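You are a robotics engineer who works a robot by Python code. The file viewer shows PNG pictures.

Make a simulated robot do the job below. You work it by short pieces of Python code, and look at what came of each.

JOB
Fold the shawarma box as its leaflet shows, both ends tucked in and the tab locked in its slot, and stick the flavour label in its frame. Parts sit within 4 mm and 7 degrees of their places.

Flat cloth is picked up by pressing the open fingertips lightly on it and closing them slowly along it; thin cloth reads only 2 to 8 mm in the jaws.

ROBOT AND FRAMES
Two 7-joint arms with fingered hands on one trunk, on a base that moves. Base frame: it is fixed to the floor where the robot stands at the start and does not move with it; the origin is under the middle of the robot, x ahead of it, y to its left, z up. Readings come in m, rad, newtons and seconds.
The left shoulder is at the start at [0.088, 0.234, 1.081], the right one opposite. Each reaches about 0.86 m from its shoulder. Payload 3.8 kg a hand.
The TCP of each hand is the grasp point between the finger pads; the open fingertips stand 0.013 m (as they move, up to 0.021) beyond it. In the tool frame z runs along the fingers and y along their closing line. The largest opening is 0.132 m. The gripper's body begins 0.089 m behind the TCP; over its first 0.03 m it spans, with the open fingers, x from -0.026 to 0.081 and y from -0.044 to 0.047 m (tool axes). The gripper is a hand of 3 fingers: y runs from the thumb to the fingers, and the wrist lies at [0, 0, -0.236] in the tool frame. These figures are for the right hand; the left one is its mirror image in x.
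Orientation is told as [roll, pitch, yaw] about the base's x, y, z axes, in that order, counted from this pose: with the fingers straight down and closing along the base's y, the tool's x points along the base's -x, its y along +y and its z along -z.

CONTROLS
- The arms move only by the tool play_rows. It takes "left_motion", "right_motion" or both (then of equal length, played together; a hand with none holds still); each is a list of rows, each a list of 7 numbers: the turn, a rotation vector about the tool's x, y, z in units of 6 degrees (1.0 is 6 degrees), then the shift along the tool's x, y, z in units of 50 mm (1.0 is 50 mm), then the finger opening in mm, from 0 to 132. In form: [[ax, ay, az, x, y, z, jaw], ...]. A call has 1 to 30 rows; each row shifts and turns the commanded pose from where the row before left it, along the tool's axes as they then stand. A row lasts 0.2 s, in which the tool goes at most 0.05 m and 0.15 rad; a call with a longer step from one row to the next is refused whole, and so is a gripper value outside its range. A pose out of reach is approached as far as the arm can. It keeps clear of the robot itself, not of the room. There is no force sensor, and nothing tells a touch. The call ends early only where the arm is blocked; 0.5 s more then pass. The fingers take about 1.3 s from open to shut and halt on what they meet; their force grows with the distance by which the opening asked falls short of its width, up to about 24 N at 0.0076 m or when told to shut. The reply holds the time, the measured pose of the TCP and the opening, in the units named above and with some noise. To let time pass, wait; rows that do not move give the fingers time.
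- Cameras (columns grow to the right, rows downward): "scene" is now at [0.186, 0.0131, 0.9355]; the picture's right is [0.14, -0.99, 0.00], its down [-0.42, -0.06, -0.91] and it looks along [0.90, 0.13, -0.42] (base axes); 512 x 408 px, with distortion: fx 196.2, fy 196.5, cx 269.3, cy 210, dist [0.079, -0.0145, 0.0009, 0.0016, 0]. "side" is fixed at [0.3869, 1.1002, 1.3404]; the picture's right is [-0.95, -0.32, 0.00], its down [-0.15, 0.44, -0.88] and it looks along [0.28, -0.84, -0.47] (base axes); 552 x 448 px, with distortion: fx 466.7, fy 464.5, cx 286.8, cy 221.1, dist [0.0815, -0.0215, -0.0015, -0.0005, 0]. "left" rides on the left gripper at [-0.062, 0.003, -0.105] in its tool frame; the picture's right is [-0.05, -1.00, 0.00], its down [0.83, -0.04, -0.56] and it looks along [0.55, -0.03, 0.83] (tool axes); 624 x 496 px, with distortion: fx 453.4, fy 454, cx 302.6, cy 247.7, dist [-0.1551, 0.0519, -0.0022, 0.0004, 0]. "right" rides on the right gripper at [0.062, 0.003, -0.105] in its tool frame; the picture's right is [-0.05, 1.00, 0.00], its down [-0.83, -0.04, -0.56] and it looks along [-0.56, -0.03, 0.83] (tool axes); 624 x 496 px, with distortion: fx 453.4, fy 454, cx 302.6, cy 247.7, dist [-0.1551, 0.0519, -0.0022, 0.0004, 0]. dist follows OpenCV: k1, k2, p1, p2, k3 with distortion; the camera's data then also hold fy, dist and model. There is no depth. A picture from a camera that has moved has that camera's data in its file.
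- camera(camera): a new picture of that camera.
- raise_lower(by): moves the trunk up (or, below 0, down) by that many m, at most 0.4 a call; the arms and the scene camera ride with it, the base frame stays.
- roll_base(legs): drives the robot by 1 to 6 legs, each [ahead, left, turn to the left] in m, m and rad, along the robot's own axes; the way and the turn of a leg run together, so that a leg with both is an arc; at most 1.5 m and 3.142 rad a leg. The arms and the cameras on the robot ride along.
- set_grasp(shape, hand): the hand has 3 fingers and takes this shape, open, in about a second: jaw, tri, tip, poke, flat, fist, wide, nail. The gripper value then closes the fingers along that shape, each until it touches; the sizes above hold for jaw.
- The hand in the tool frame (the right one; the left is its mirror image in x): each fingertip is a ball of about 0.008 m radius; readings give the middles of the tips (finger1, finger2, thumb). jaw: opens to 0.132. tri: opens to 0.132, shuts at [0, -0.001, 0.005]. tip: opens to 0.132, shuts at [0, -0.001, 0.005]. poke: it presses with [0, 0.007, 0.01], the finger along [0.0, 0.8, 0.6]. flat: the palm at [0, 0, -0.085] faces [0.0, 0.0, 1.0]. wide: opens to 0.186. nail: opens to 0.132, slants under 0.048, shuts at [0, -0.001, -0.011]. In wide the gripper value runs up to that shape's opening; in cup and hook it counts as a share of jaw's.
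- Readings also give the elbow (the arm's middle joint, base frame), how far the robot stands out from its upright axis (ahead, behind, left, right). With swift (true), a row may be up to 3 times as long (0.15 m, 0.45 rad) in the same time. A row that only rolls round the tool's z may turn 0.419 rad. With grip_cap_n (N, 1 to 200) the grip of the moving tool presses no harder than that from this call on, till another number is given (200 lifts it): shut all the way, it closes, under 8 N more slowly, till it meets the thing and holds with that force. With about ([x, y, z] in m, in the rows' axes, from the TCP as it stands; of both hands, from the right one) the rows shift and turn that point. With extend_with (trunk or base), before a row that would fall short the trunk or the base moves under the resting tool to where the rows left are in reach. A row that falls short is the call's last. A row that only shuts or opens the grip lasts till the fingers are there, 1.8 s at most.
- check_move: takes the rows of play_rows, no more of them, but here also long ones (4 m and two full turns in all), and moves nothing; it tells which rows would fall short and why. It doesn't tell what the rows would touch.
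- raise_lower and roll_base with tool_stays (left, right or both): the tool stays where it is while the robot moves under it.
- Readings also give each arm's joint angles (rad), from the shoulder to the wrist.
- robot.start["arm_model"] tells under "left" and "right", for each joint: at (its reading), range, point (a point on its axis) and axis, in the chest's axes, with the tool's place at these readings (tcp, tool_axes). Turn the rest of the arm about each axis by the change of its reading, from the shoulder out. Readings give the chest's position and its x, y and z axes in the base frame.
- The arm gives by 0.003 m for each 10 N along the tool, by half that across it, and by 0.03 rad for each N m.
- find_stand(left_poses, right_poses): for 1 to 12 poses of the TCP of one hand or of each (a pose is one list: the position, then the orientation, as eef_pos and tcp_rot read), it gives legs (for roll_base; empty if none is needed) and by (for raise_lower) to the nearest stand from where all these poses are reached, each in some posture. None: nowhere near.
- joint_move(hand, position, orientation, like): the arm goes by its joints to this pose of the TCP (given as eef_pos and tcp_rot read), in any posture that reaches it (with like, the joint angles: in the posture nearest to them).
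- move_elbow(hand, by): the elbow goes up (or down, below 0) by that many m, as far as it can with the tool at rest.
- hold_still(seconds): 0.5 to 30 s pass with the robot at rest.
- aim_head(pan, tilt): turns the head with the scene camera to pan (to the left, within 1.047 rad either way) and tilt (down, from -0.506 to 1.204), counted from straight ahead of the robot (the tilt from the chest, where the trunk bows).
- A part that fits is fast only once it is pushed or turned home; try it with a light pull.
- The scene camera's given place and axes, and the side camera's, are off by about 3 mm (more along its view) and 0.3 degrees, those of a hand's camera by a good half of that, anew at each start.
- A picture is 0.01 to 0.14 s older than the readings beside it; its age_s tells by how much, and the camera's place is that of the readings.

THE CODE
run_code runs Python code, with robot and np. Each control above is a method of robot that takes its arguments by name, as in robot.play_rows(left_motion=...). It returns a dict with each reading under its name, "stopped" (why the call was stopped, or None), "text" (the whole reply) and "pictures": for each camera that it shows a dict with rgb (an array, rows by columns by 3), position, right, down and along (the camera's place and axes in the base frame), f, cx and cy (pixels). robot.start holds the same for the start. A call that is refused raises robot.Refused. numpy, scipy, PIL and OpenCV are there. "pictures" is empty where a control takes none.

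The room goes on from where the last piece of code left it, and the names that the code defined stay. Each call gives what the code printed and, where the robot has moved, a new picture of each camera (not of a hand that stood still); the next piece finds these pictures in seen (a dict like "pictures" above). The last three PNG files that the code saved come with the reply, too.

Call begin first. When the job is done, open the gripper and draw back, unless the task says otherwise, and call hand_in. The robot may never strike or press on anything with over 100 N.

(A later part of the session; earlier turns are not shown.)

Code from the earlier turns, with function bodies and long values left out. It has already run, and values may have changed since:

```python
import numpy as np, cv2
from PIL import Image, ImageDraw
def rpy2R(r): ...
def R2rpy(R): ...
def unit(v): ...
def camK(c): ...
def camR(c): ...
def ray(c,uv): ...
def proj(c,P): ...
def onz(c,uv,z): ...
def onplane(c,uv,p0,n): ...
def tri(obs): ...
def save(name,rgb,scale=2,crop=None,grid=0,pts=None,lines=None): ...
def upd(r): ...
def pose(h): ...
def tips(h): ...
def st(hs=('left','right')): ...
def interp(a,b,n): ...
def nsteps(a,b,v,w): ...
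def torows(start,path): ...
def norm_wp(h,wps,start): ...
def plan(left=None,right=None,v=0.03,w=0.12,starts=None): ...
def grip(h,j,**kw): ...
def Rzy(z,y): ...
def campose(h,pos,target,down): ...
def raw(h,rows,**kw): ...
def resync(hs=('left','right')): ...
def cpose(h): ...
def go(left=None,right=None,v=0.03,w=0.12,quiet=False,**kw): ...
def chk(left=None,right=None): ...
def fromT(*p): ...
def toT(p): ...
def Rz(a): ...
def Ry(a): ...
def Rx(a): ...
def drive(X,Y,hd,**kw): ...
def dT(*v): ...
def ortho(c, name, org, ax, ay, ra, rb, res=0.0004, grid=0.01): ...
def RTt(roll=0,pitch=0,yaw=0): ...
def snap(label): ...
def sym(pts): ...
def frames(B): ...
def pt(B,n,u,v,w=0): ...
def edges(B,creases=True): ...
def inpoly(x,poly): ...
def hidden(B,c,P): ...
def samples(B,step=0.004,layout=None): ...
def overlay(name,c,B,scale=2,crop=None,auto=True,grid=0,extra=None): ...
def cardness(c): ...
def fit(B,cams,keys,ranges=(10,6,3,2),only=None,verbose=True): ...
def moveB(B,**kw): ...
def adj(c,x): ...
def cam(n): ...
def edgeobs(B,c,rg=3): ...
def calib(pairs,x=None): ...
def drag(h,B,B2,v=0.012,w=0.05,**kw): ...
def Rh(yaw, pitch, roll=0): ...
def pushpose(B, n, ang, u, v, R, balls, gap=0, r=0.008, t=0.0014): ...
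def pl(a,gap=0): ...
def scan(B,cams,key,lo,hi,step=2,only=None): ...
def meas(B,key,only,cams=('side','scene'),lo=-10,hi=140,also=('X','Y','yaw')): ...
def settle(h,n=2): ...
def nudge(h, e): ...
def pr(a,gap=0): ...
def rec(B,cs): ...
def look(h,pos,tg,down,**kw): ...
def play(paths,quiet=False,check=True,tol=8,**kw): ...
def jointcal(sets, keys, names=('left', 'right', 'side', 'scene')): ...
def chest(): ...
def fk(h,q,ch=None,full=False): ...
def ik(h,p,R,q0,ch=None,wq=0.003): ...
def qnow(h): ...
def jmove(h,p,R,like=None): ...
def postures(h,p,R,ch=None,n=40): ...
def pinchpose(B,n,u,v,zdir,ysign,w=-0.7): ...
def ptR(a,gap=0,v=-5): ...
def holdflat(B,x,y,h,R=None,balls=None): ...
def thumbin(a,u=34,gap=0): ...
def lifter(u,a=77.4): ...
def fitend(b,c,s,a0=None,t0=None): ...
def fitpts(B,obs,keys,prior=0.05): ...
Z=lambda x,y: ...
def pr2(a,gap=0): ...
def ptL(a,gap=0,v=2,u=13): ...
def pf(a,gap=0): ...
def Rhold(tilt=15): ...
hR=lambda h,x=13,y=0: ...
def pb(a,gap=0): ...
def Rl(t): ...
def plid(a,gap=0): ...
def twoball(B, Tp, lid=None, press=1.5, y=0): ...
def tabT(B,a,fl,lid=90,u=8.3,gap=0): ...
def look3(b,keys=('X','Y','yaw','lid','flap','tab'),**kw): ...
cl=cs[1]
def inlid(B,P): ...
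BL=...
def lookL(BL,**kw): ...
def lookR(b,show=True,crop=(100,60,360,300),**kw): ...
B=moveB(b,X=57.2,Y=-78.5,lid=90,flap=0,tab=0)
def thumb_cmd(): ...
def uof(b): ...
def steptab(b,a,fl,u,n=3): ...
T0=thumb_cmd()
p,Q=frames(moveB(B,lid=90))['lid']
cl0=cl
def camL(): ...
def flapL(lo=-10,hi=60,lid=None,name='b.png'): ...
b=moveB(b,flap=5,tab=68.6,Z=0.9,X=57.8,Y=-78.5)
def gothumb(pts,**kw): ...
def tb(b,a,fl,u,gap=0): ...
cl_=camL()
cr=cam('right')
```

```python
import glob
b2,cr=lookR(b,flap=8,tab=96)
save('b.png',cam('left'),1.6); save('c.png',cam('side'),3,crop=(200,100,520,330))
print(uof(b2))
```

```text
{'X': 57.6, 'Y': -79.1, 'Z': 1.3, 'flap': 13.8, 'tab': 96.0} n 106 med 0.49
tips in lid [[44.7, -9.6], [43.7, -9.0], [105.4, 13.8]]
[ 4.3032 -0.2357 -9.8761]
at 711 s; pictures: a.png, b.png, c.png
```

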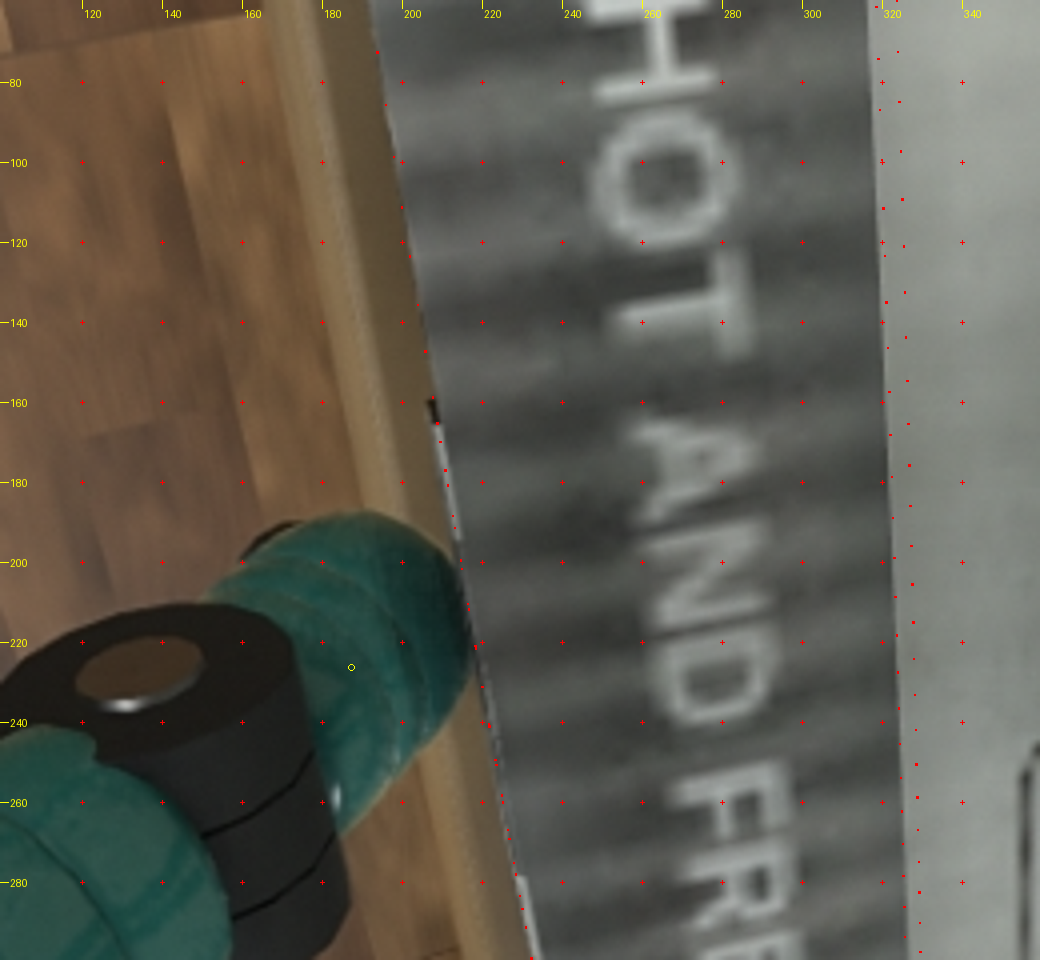

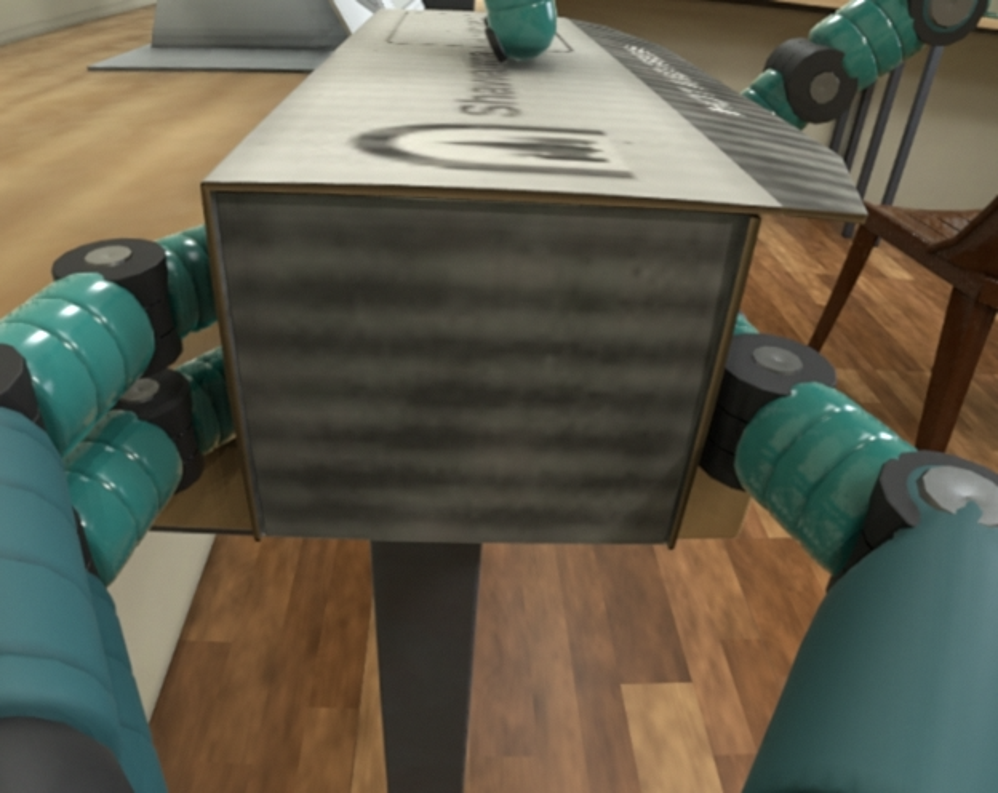

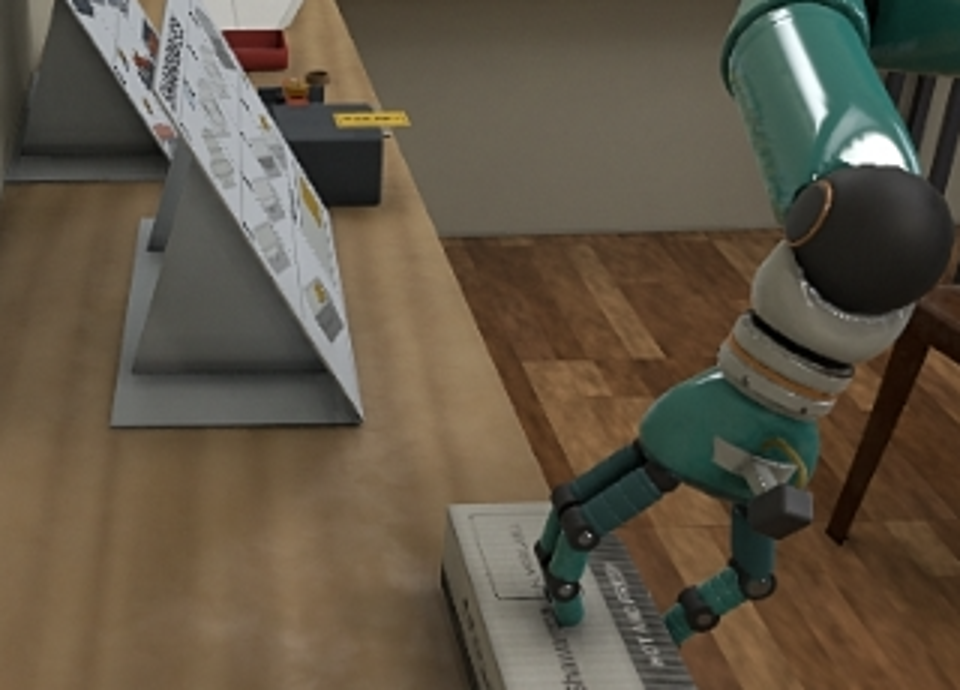

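```python
T0=thumb_cmd(); Q=frames(moveB(B,lid=90))['lid'][1]
print('cmd',inlid(B,T0))
go(right=[twoball(B,T0+Q@[-.0015,0,.0003],90,press=.5)],v=.002,w=.03)
print(inlid(B,tips('right')))
upd(robot.hold_still(seconds=12))
b2,cr=lookR(b,flap=8,tab=100,show=False); cl=cam('left'); save('b.png',cl,4,crop=(440,40,624,200),grid=20)
T0=thumb_cmd()
go(right=[twoball(B,T0+Q@[.004,0,-.002],90,press=.5),twoball(B,T0+Q@[.011,0,-.003],90,press=.5)],v=.002,w=.03)
b2,cr=lookR(b,flap=5,tab=85)
cl=cam('left'); save('c.png',cl,4,crop=(440,40,624,200),grid=20)
```

```text
cmd [[103.0816   1.7151  16.3151]]
  right at [ 17.  -76.8  61.2] err(T) [-1.7  0.2  1.6] rot [-0.  -0.2  0.1] w 0.0482 q [ 1.54  1.16 -1.32  2.2  -2.12  1.36 -1.66]
[[ 42.9786  13.4388  -9.8061]
 [ 41.9314  -9.7591  -9.2557]
 [103.4596   1.512   14.0274]]
{'X': 59.2, 'Y': -82.9, 'Z': 0.9, 'flap': 11.7, 'tab': 100.0} n 87 med 0.55
tips in lid [[42.8, -10.1], [42.0, -9.6], [102.9, 14.8]]
  right at [  9.9 -78.4  61.8] err(T) [ 1.5 -1.4  0.6] rot [-0.3 -0.2  0.2] w 0.0475 q [ 1.55  1.16 -1.31  2.2  -2.05  1.38 -1.68]
{'X': 57.5, 'Y': -81.5, 'Z': 0.3, 'flap': 8.8, 'tab': 96.7} n 118 med 0.31
tips in lid [[49.2, -8.7], [50.6, -9.0], [111.2, 12.0]]
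at 725 s; pictures: scene, right, side, b.png, a.png, c.png
```

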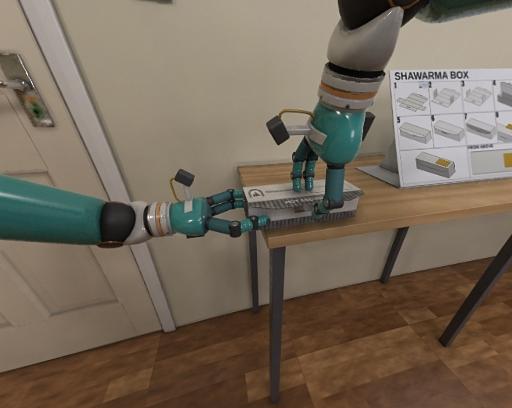

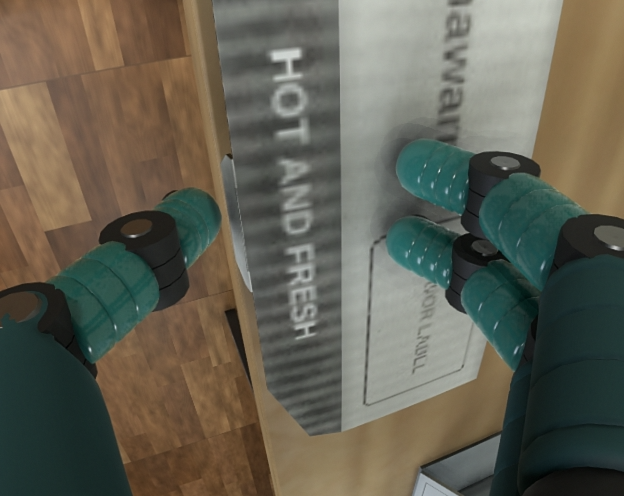

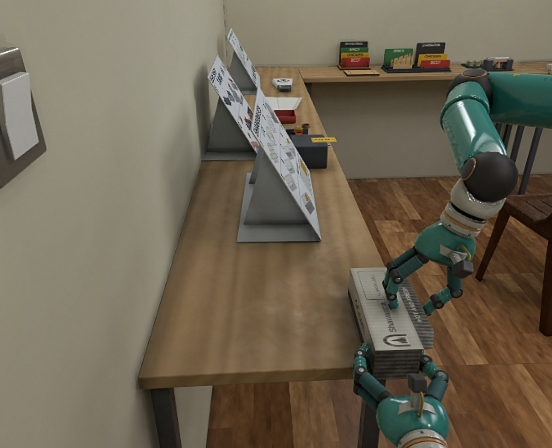

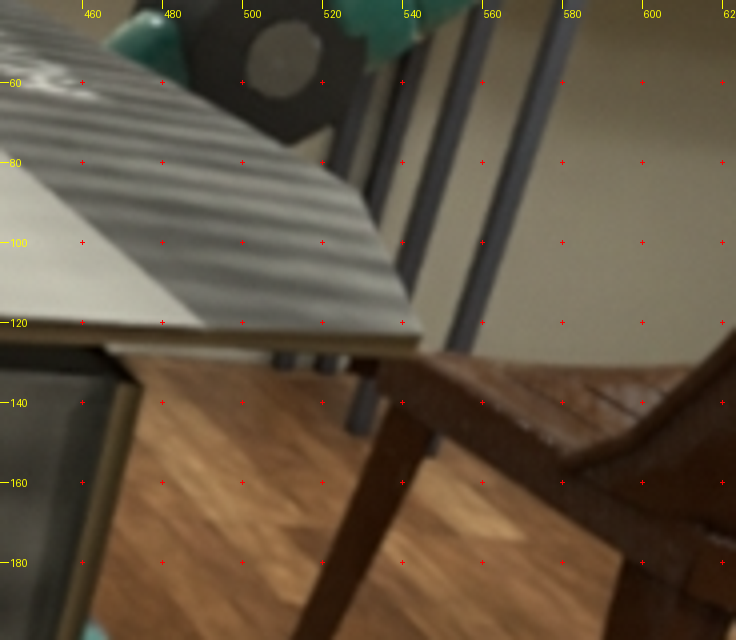

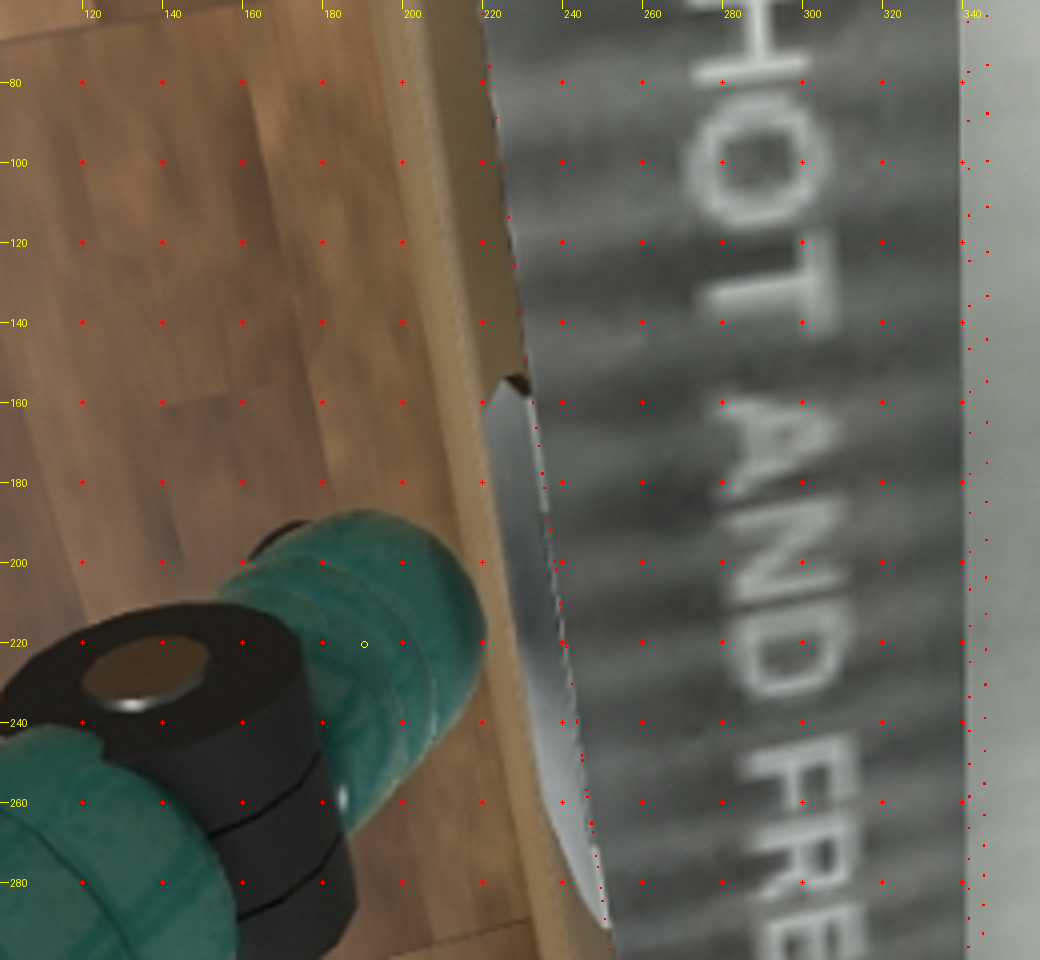

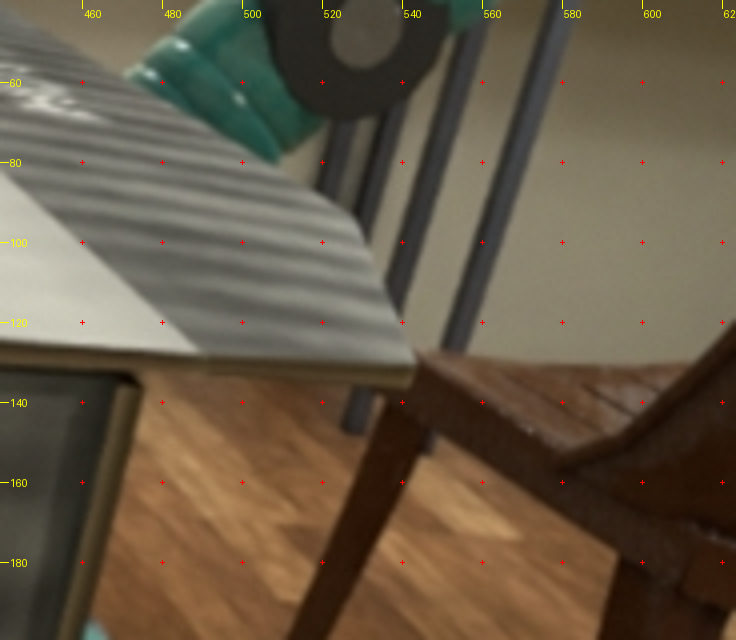

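```python
for tab in (75,80,85,90):
    bb=moveB(b2,flap=4,tab=tab); print(tab,np.round(proj(cr,np.array([pt(bb,'tab',0,21,-.7),pt(bb,'tab',0,-21,-.7),pt(bb,'tab',11.5,16,-1.4),pt(bb,'tab',11.5,-16,-1.4),pt(bb,'tab',4,21,-1.4)])),1).tolist())
b3=fit(moveB(b2,flap=4,tab=80),[cr],['X','Y','Z','tab'],ranges=(4,3,2),only=['lid','flap','tab'])
overlay('a.png',cr,b3,auto=False,scale=6,crop=(180,130,300,300),grid=10)
save('b.png',cam('scene'),8,crop=(240,170,370,240))
```

```text
75 [[231.4, 165.0], [249.9, 294.6], [214.6, 169.0], [230.1, 263.5], [222.6, 160.7]]
80 [[231.3, 164.9], [249.8, 294.5], [217.9, 168.0], [232.9, 262.3], [223.8, 160.2]]
85 [[231.2, 164.8], [249.8, 294.3], [221.3, 167.1], [235.8, 261.2], [224.9, 159.8]]
90 [[231.2, 164.7], [249.7, 294.2], [224.7, 166.2], [238.8, 260.3], [226.2, 159.4]]
{'X': 57.4, 'Y': -81.0, 'Z': 0.5, 'tab': 77.9} n 132 med 0.38
at 725 s; pictures: a.png, b.png
```

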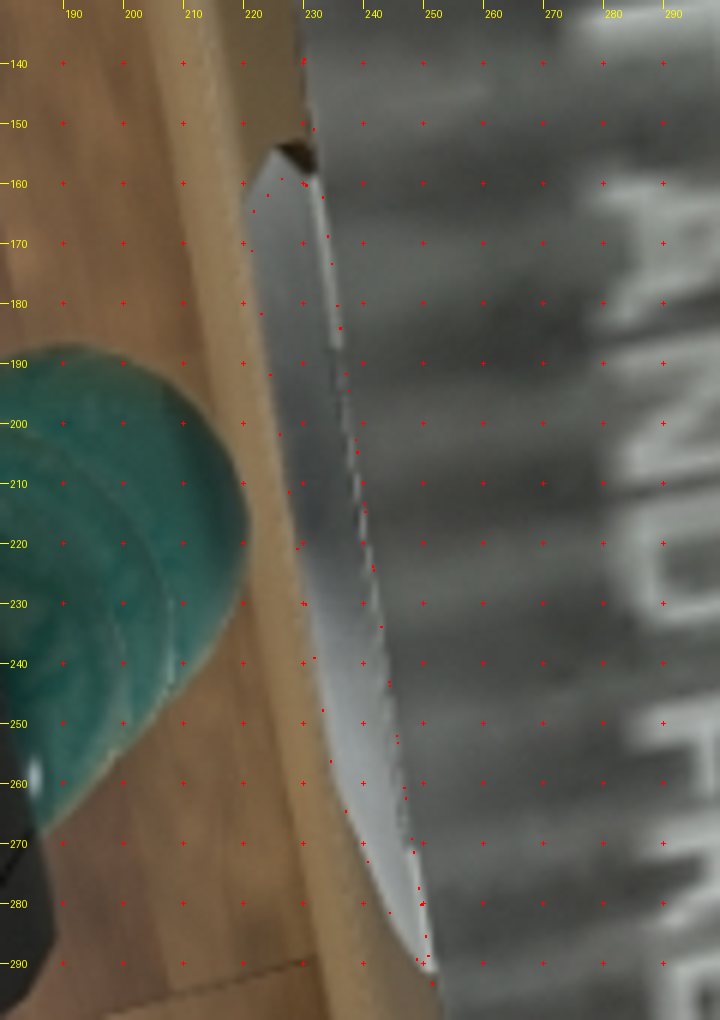

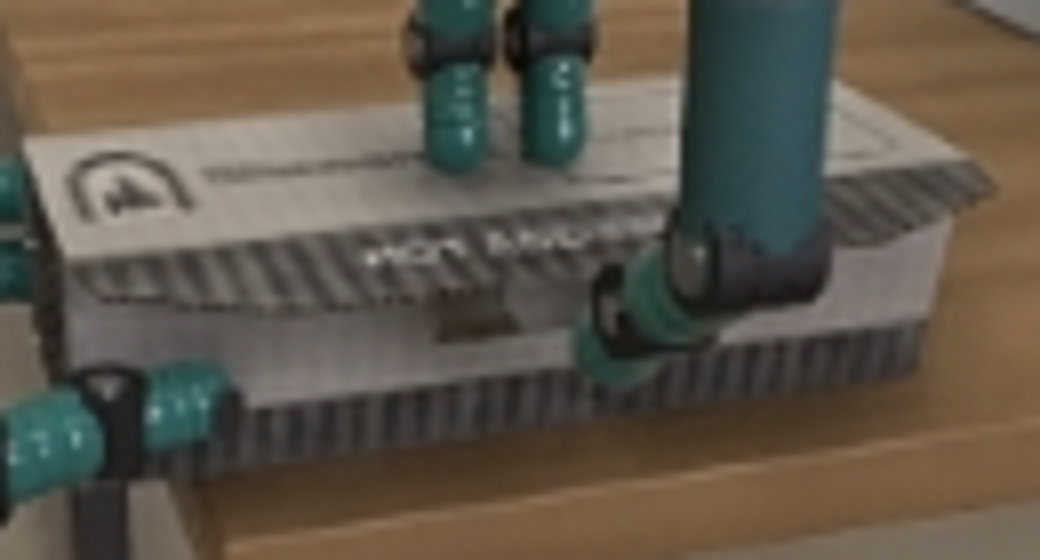

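```python
def lidpt(u,w,v=0): return pt(moveB(B,lid=90),'lid',u,v,w)
def thumbto(u,w,press=1.0,it=2,v=.002):
    # bring the measured thumb ball to (u,w) of the closed lid's frame
    for k in range(it):
        m=inlid(B,tips('right')[2])[0]; c=inlid(B,thumb_cmd())[0]; off=np.clip(c-m,-2.5,2.5)
        go(right=[twoball(B,lidpt(u+off[0],w+off[2]),90,press=press)],v=v,w=.03,quiet=True)
        t=inlid(B,tips('right')); print('  tips',np.round(t[:,[0,2]],1).tolist())
        if abs(t[2,0]-u)<.5 and abs(t[2,2]-w)<.5: break
thumbto(107,11.3,it=1)
thumbto(104.3,11.2,it=2)
cl=cam('left'); save('b.png',cl,4,crop=(440,40,624,200),grid=20)
save('c.png',cam('scene'),8,crop=(240,170,370,240))
b2,cr=lookR(b,flap=3,tab=110)
```

```text
tips [[46.3, -10.9], [44.6, -9.4], [108.8, 10.0]]
  tips [[40.6, -10.0], [41.9, -9.3], [103.7, 11.9]]
  tips [[40.8, -9.3], [40.8, -9.5], [104.1, 11.6]]
{'X': 56.9, 'Y': -79.0, 'Z': 1.5, 'flap': 13.5, 'tab': 110.0} n 99 med 0.47
tips in lid [[40.8, -9.3], [40.8, -9.5], [104.1, 11.6]]
at 728 s; pictures: scene, right, left, side, b.png, c.png, a.png
```

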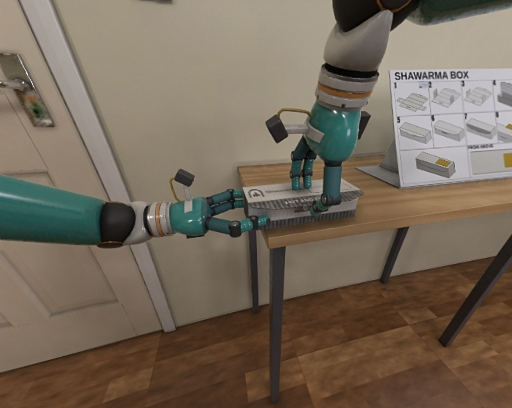

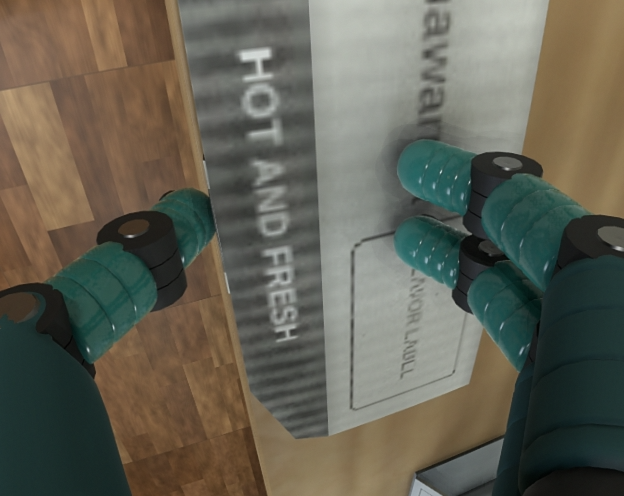

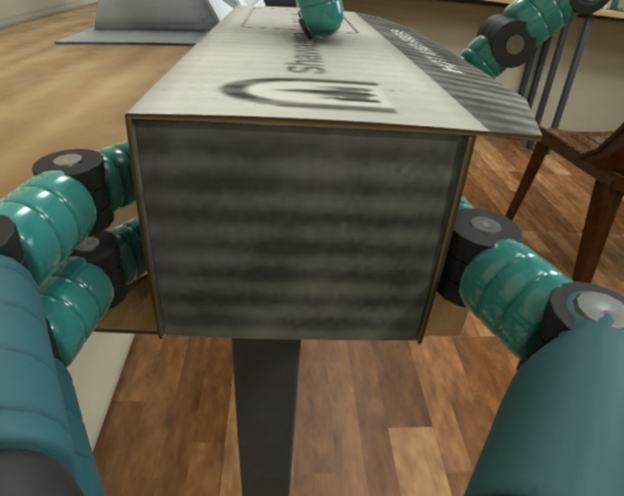

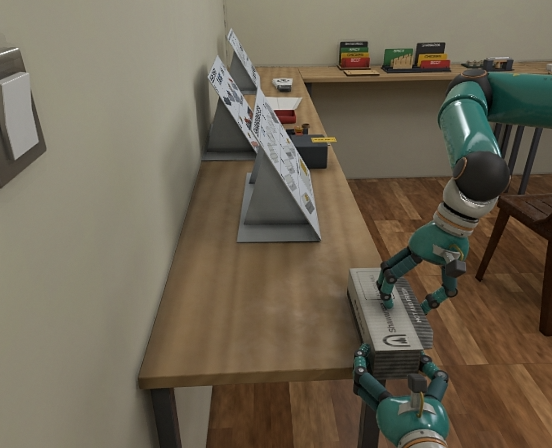

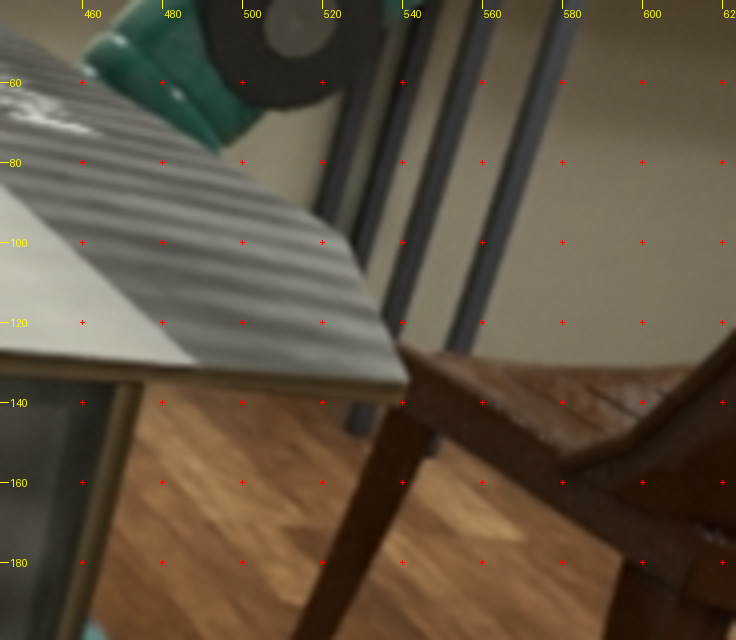

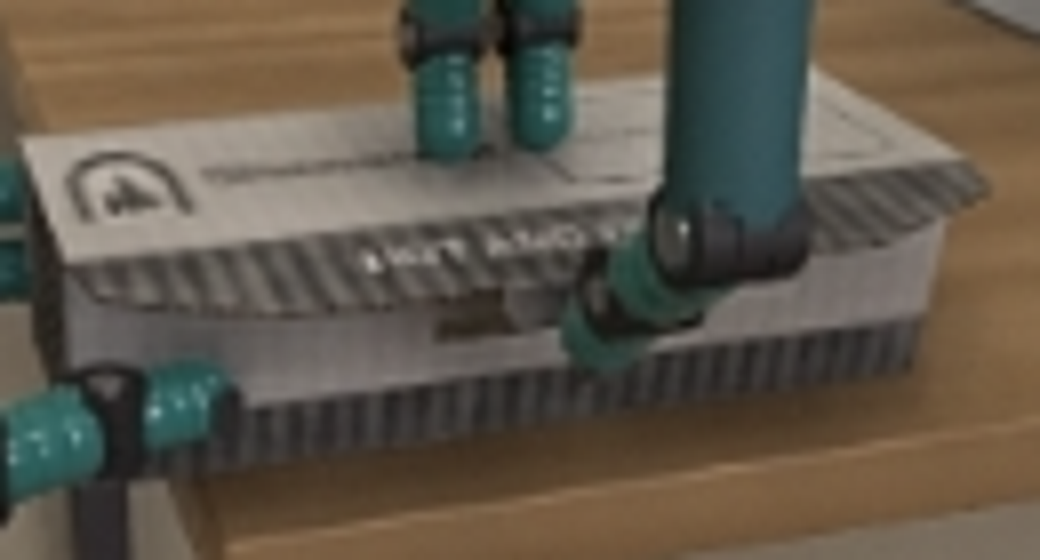

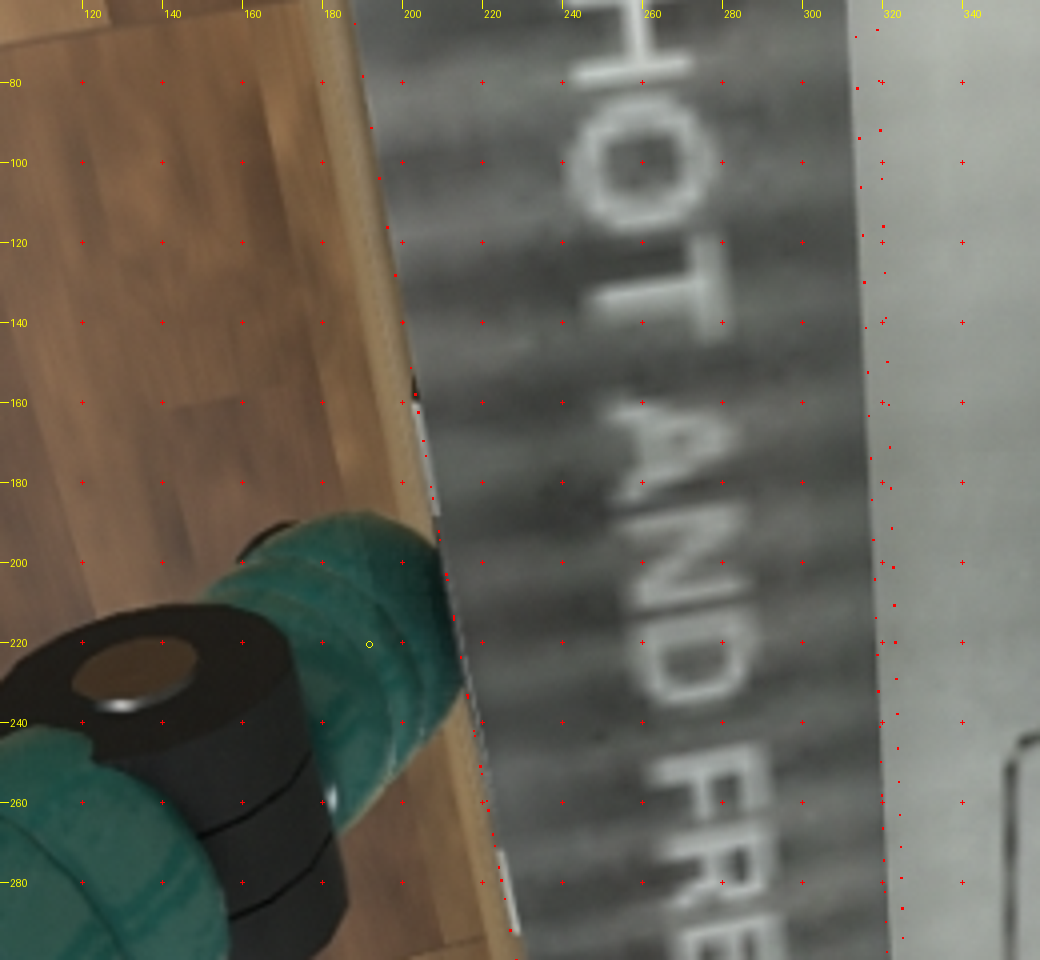

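```python
upd(robot.hold_still(seconds=10))
thumbto(112,11,it=1)
cl=cam('left'); save('b.png',cl,4,crop=(440,40,624,200),grid=20)
cr=cam('right')
b3=fit(moveB(b2,flap=4,tab=90),[cr],['X','Y','Z'],ranges=(8,4,3,2),only=['lid','flap'])
b3=fit(moveB(b3,flap=4,tab=90),[cr],['tab'],ranges=(4,3,2),only=['tab'])
overlay('a.png',cr,b3,auto=False,scale=6,crop=(180,130,300,300),grid=10)
```

```text
tips [[49.9, -8.1], [49.1, -8.2], [111.5, 12.1]]
{'X': 58.1, 'Y': -78.6, 'Z': 1.2} n 100 med 0.32
{'tab': 94.1} n 11 med 1.0
at 739 s; pictures: scene, right, left, side, b.png, a.png
```

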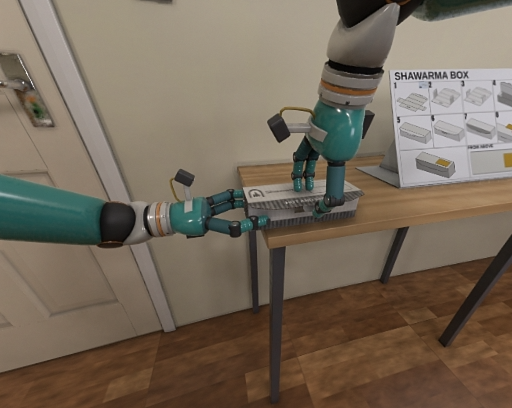

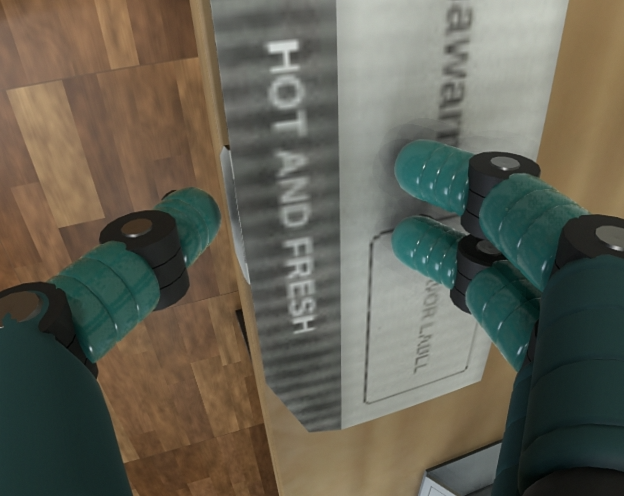

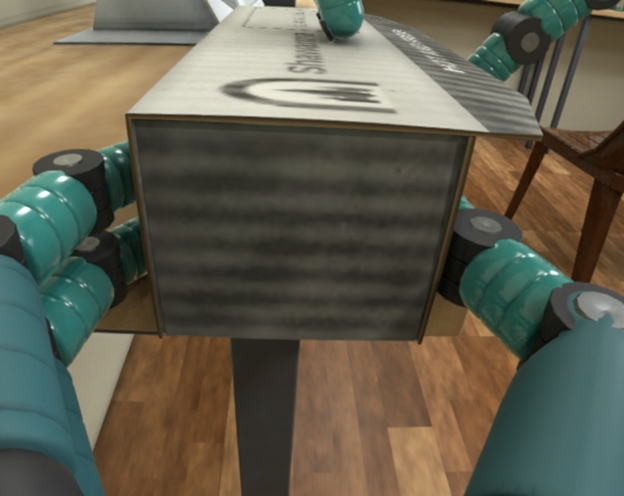

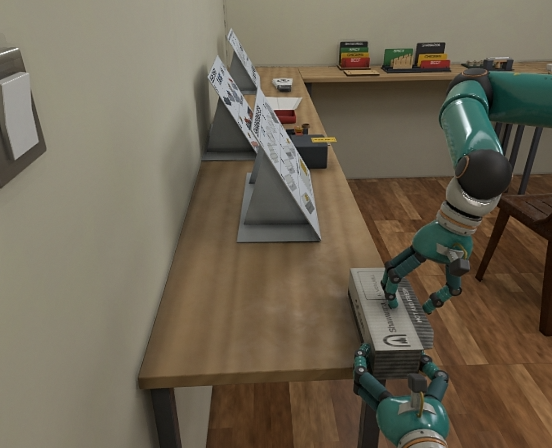

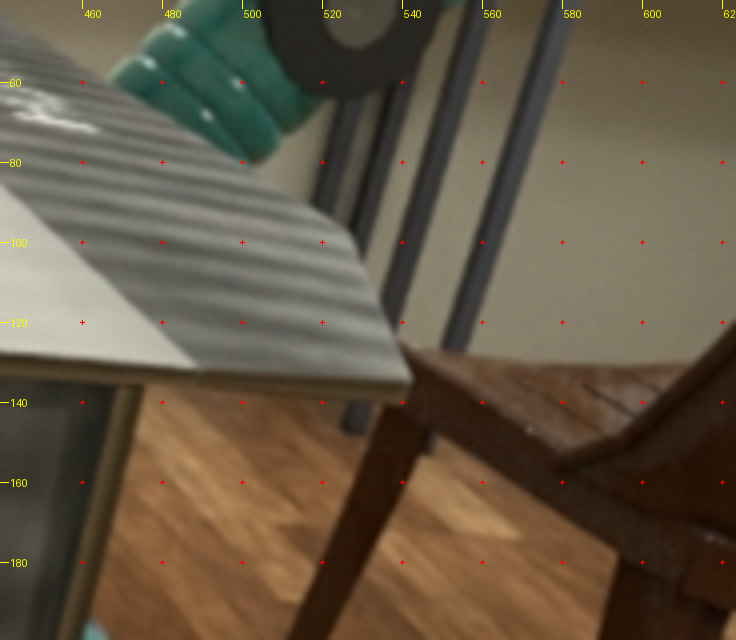

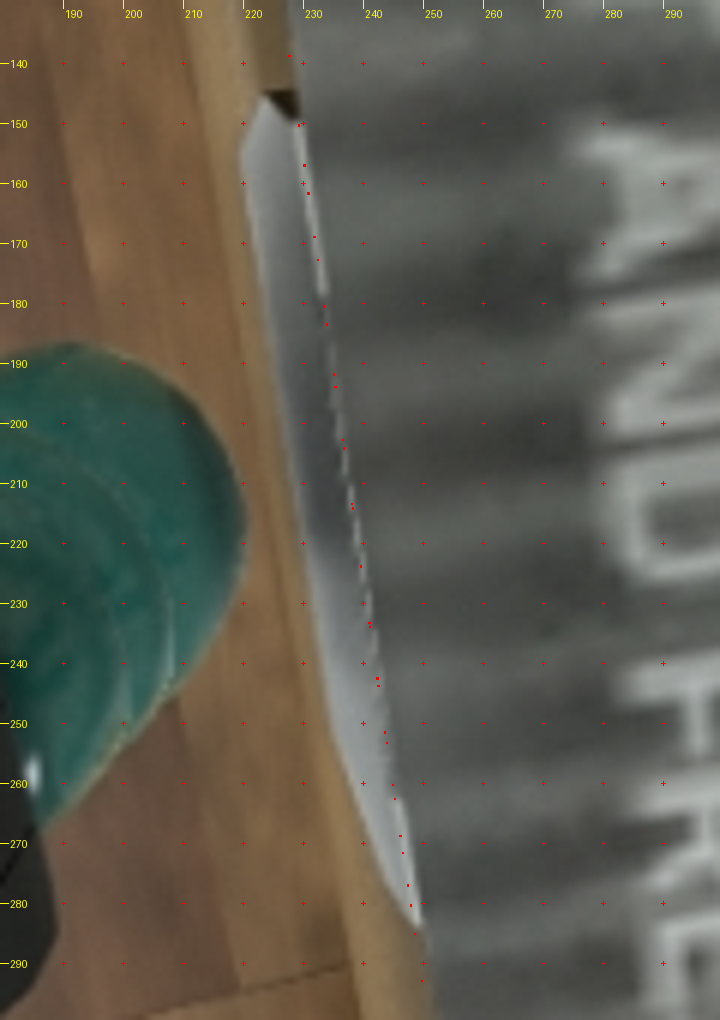

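```python
thumbto(106,11.5,it=1)
thumbto(102.6,11.3,it=3)
cl=cam('left'); save('b.png',cl,4,crop=(440,40,624,200),grid=20)
upd(robot.hold_still(seconds=10))
print(np.round(inlid(B,tips('right')),1))
thumbto(113,11,it=1)
cl=cam('left'); save('c.png',cl,4,crop=(440,40,624,200),grid=20)
cr=cam('right')
b3=fit(moveB(b2,flap=4,tab=90),[cr],['X','Y','Z'],ranges=(8,4,3,2),only=['lid','flap'])
overlay('a.png',cr,b3,auto=False,scale=6,crop=(180,130,300,300),grid=10)
def tabpx(cr,b3,fl):
    for tab in (80,85,90,95):
        bb=moveB(b3,flap=fl,tab=tab); u=proj(cr,np.array([pt(bb,'tab',0,21,-.7),pt(bb,'tab',4,21,-1.4),pt(bb,'tab',11.5,16,-1.4),pt(bb,'tab',11.5,-16,-1.4),pt(bb,'tab',0,-21,-.7)])); print(tab,np.round(u-u[0],1).tolist())
tabpx(cr,b3,5)
```

```text
tips [[49.2, -8.8], [45.8, -9.8], [108.4, 10.1]]
  tips [[39.5, -10.0], [40.9, -10.4], [103.8, 9.7]]
  tips [[42.8, -10.2], [42.3, -9.9], [100.8, 10.1]]
  tips [[43.0, -11.2], [43.0, -10.2], [103.0, 10.0]]
[[ 43.   11.4 -10.9]
 [ 43.1 -12.1  -9.9]
 [103.1  -0.7  10.2]]
  tips [[51.2, -7.9], [49.9, -7.5], [113.3, 12.8]]
{'X': 57.2, 'Y': -80.1, 'Z': 1.4} n 102 med 0.42
80 [[0.0, 0.0], [-7.2, -4.5], [-12.3, 4.3], [3.3, 101.8], [19.6, 134.6]]
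85 [[0.0, 0.0], [-5.9, -4.8], [-8.8, 3.5], [6.4, 100.9], [19.6, 134.6]]
90 [[0.0, 0.0], [-4.6, -5.1], [-5.2, 2.8], [9.5, 100.1], [19.6, 134.5]]
95 [[0.0, 0.0], [-3.3, -5.4], [-1.5, 2.2], [12.7, 99.5], [19.6, 134.5]]
at 754 s; pictures: scene, side, b.png, c.png, a.png
```

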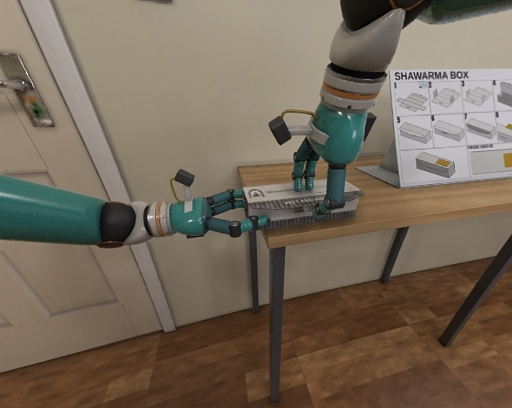

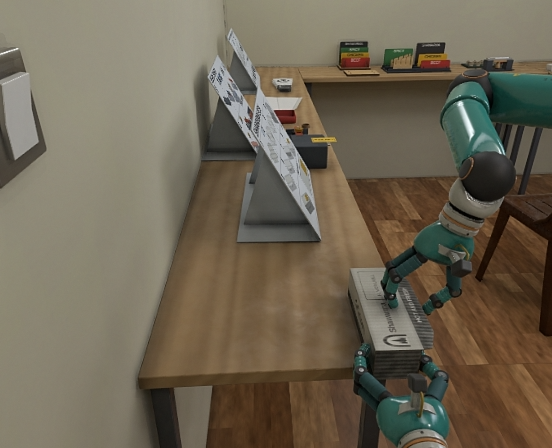

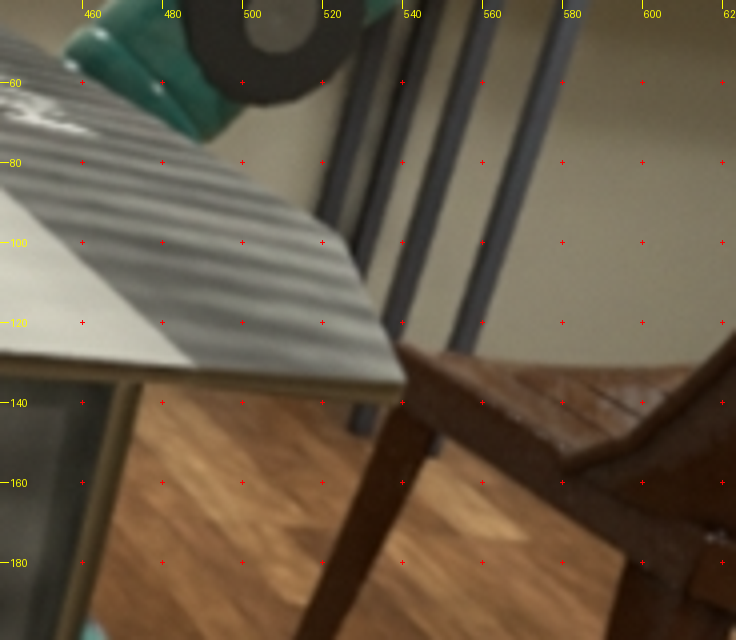

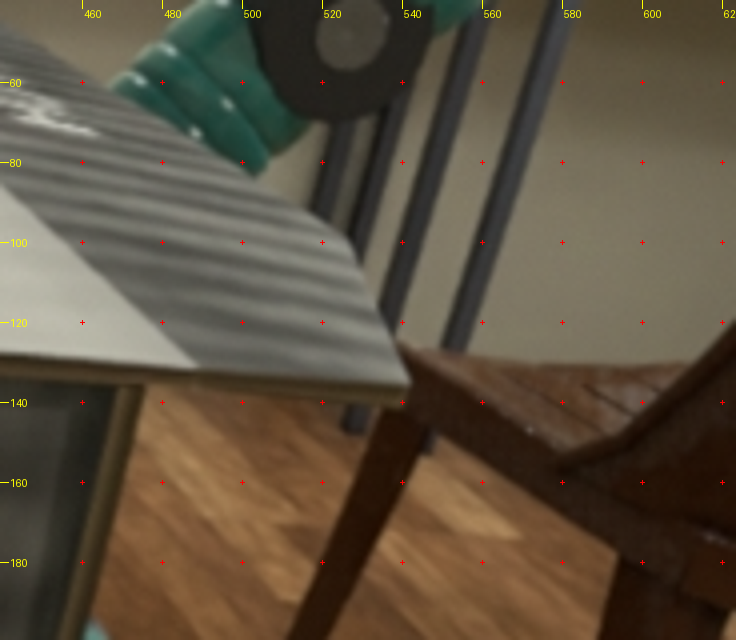

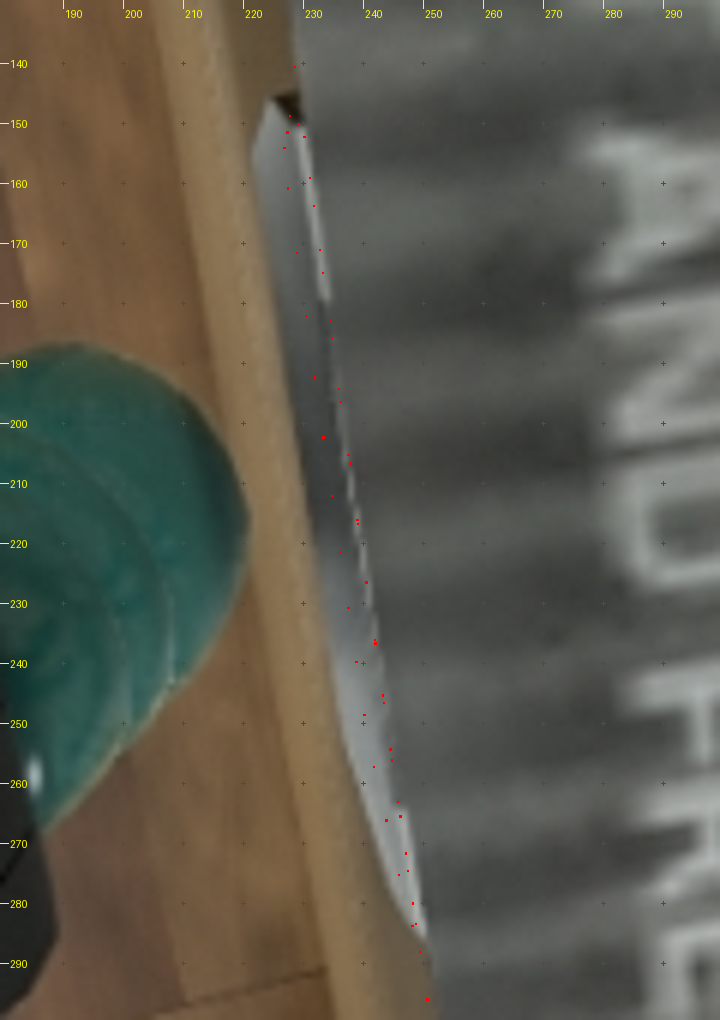

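```python
def strip(name,items,scale=3):
    ims=[Image.fromarray(np.asarray(c['rgb'])).crop(cp).resize(((cp[2]-cp[0])*scale,(cp[3]-cp[1])*scale),Image.BICUBIC) for c,cp in items]
    W=sum(i.width for i in ims);H=max(i.height for i in ims);o=Image.new('RGB',(W,H));x=0
    for i in ims: o.paste(i,(x,0));x+=i.width
    o.save(name)
RS=[];LS=[]
for u in (106,103,101,99.5):
    go(right=[twoball(B,lidpt(u,13.0),90,press=1.5)],v=.002,w=.03,quiet=True)
    print(u,np.round(inlid(B,tips('right'))[:,[0,2]],1).tolist(),np.round(toT(pose('left')[0])*1000,1))
    RS.append(cam('right'));LS.append(cam('left'))
strip('a.png',[(c,(160,130,250,300)) for c in RS],3)
strip('b.png',[(c,(450,20,560,160)) for c in LS],3)
```

```text
106 [[46.6, -8.0], [43.7, -8.3], [106.1, 11.7]] [56.8  4.6 24.3]
103 [[38.0, -9.2], [42.6, -9.0], [104.2, 10.5]] [56.9  4.5 24.4]
101 [[41.1, -9.4], [41.9, -8.9], [103.6, 10.6]] [57.2  4.4 24.4]
99.5 [[39.9, -9.7], [37.3, -9.2], [102.3, 10.3]] [57.3  4.6 24.4]
at 758 s; pictures: scene, right, left, side, a.png, b.png
```

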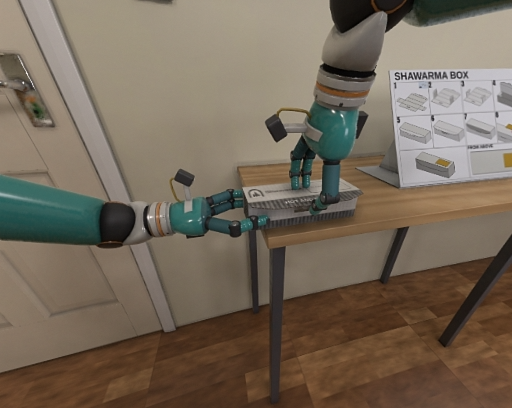

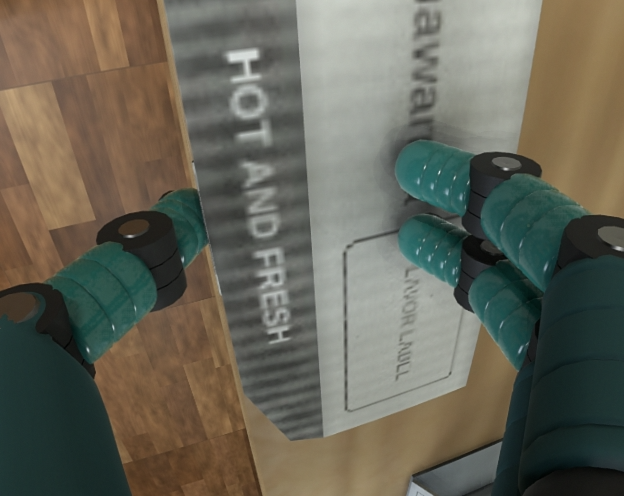

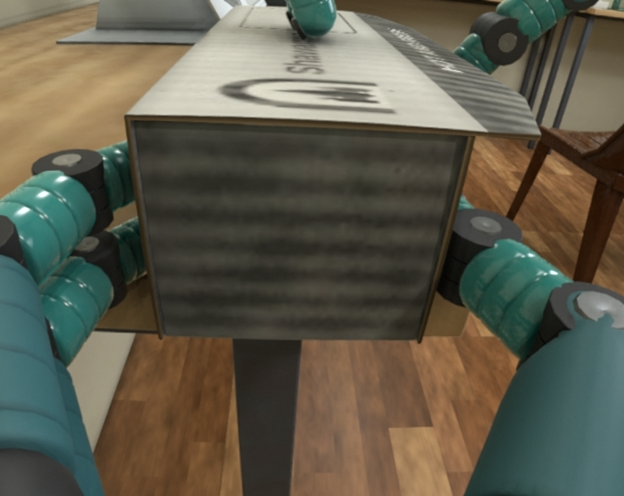

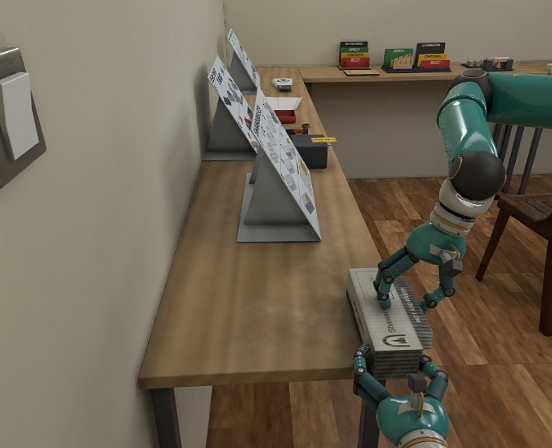

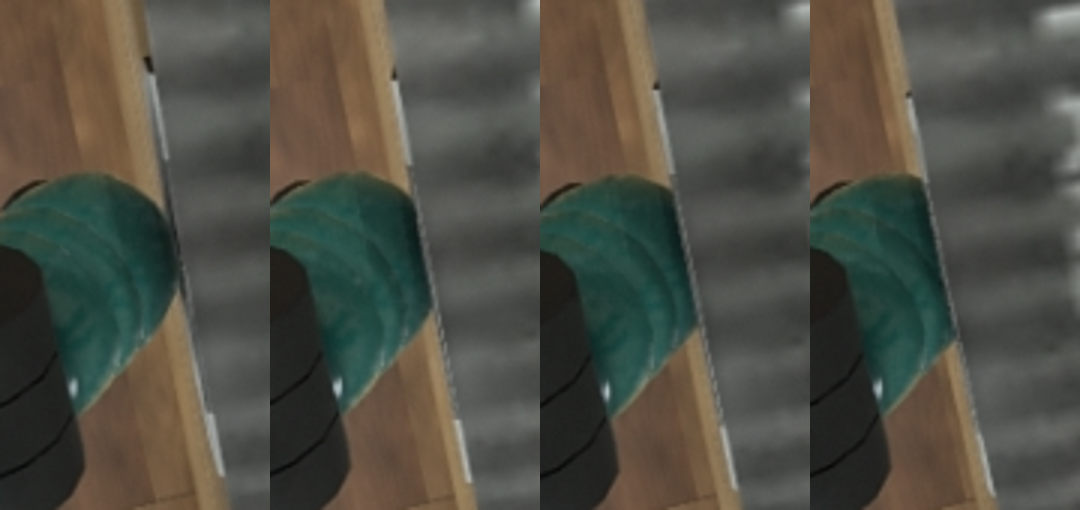

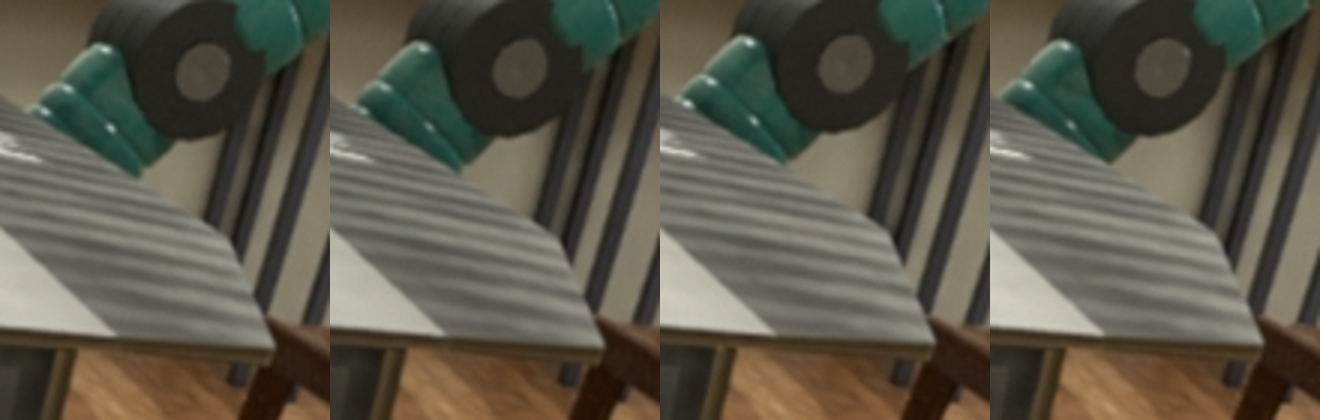

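```python
upd(robot.hold_still(seconds=2))
go(right=[twoball(B,lidpt(107,11),90,press=1.0),twoball(B,lidpt(114,10),90,press=.5)],v=.003,w=.03,quiet=True)
cl=cam('left'); save('c.png',cl,4,crop=(440,40,624,200),grid=20)
cr=cam('right')
b3=fit(moveB(b2,flap=5,tab=90),[cr],['X','Y','Z'],ranges=(8,4,3,2),only=['lid','flap'])
save('a.png',cr,6,crop=(180,130,300,300),grid=10)
tabpx(cr,b3,5)
```

```text
{'X': 56.8, 'Y': -77.8, 'Z': 1.4} n 96 med 0.26
80 [[0.0, 0.0], [-6.4, -4.4], [-10.1, 4.4], [5.0, 101.2], [19.4, 133.7]]
85 [[0.0, 0.0], [-5.1, -4.7], [-6.6, 3.7], [8.1, 100.4], [19.4, 133.7]]
90 [[0.0, 0.0], [-3.8, -5.0], [-3.0, 3.1], [11.3, 99.7], [19.4, 133.7]]
95 [[0.0, 0.0], [-2.4, -5.2], [0.6, 2.6], [14.4, 99.1], [19.4, 133.6]]
at 761 s; pictures: scene, right, left, side, c.png, a.png
```

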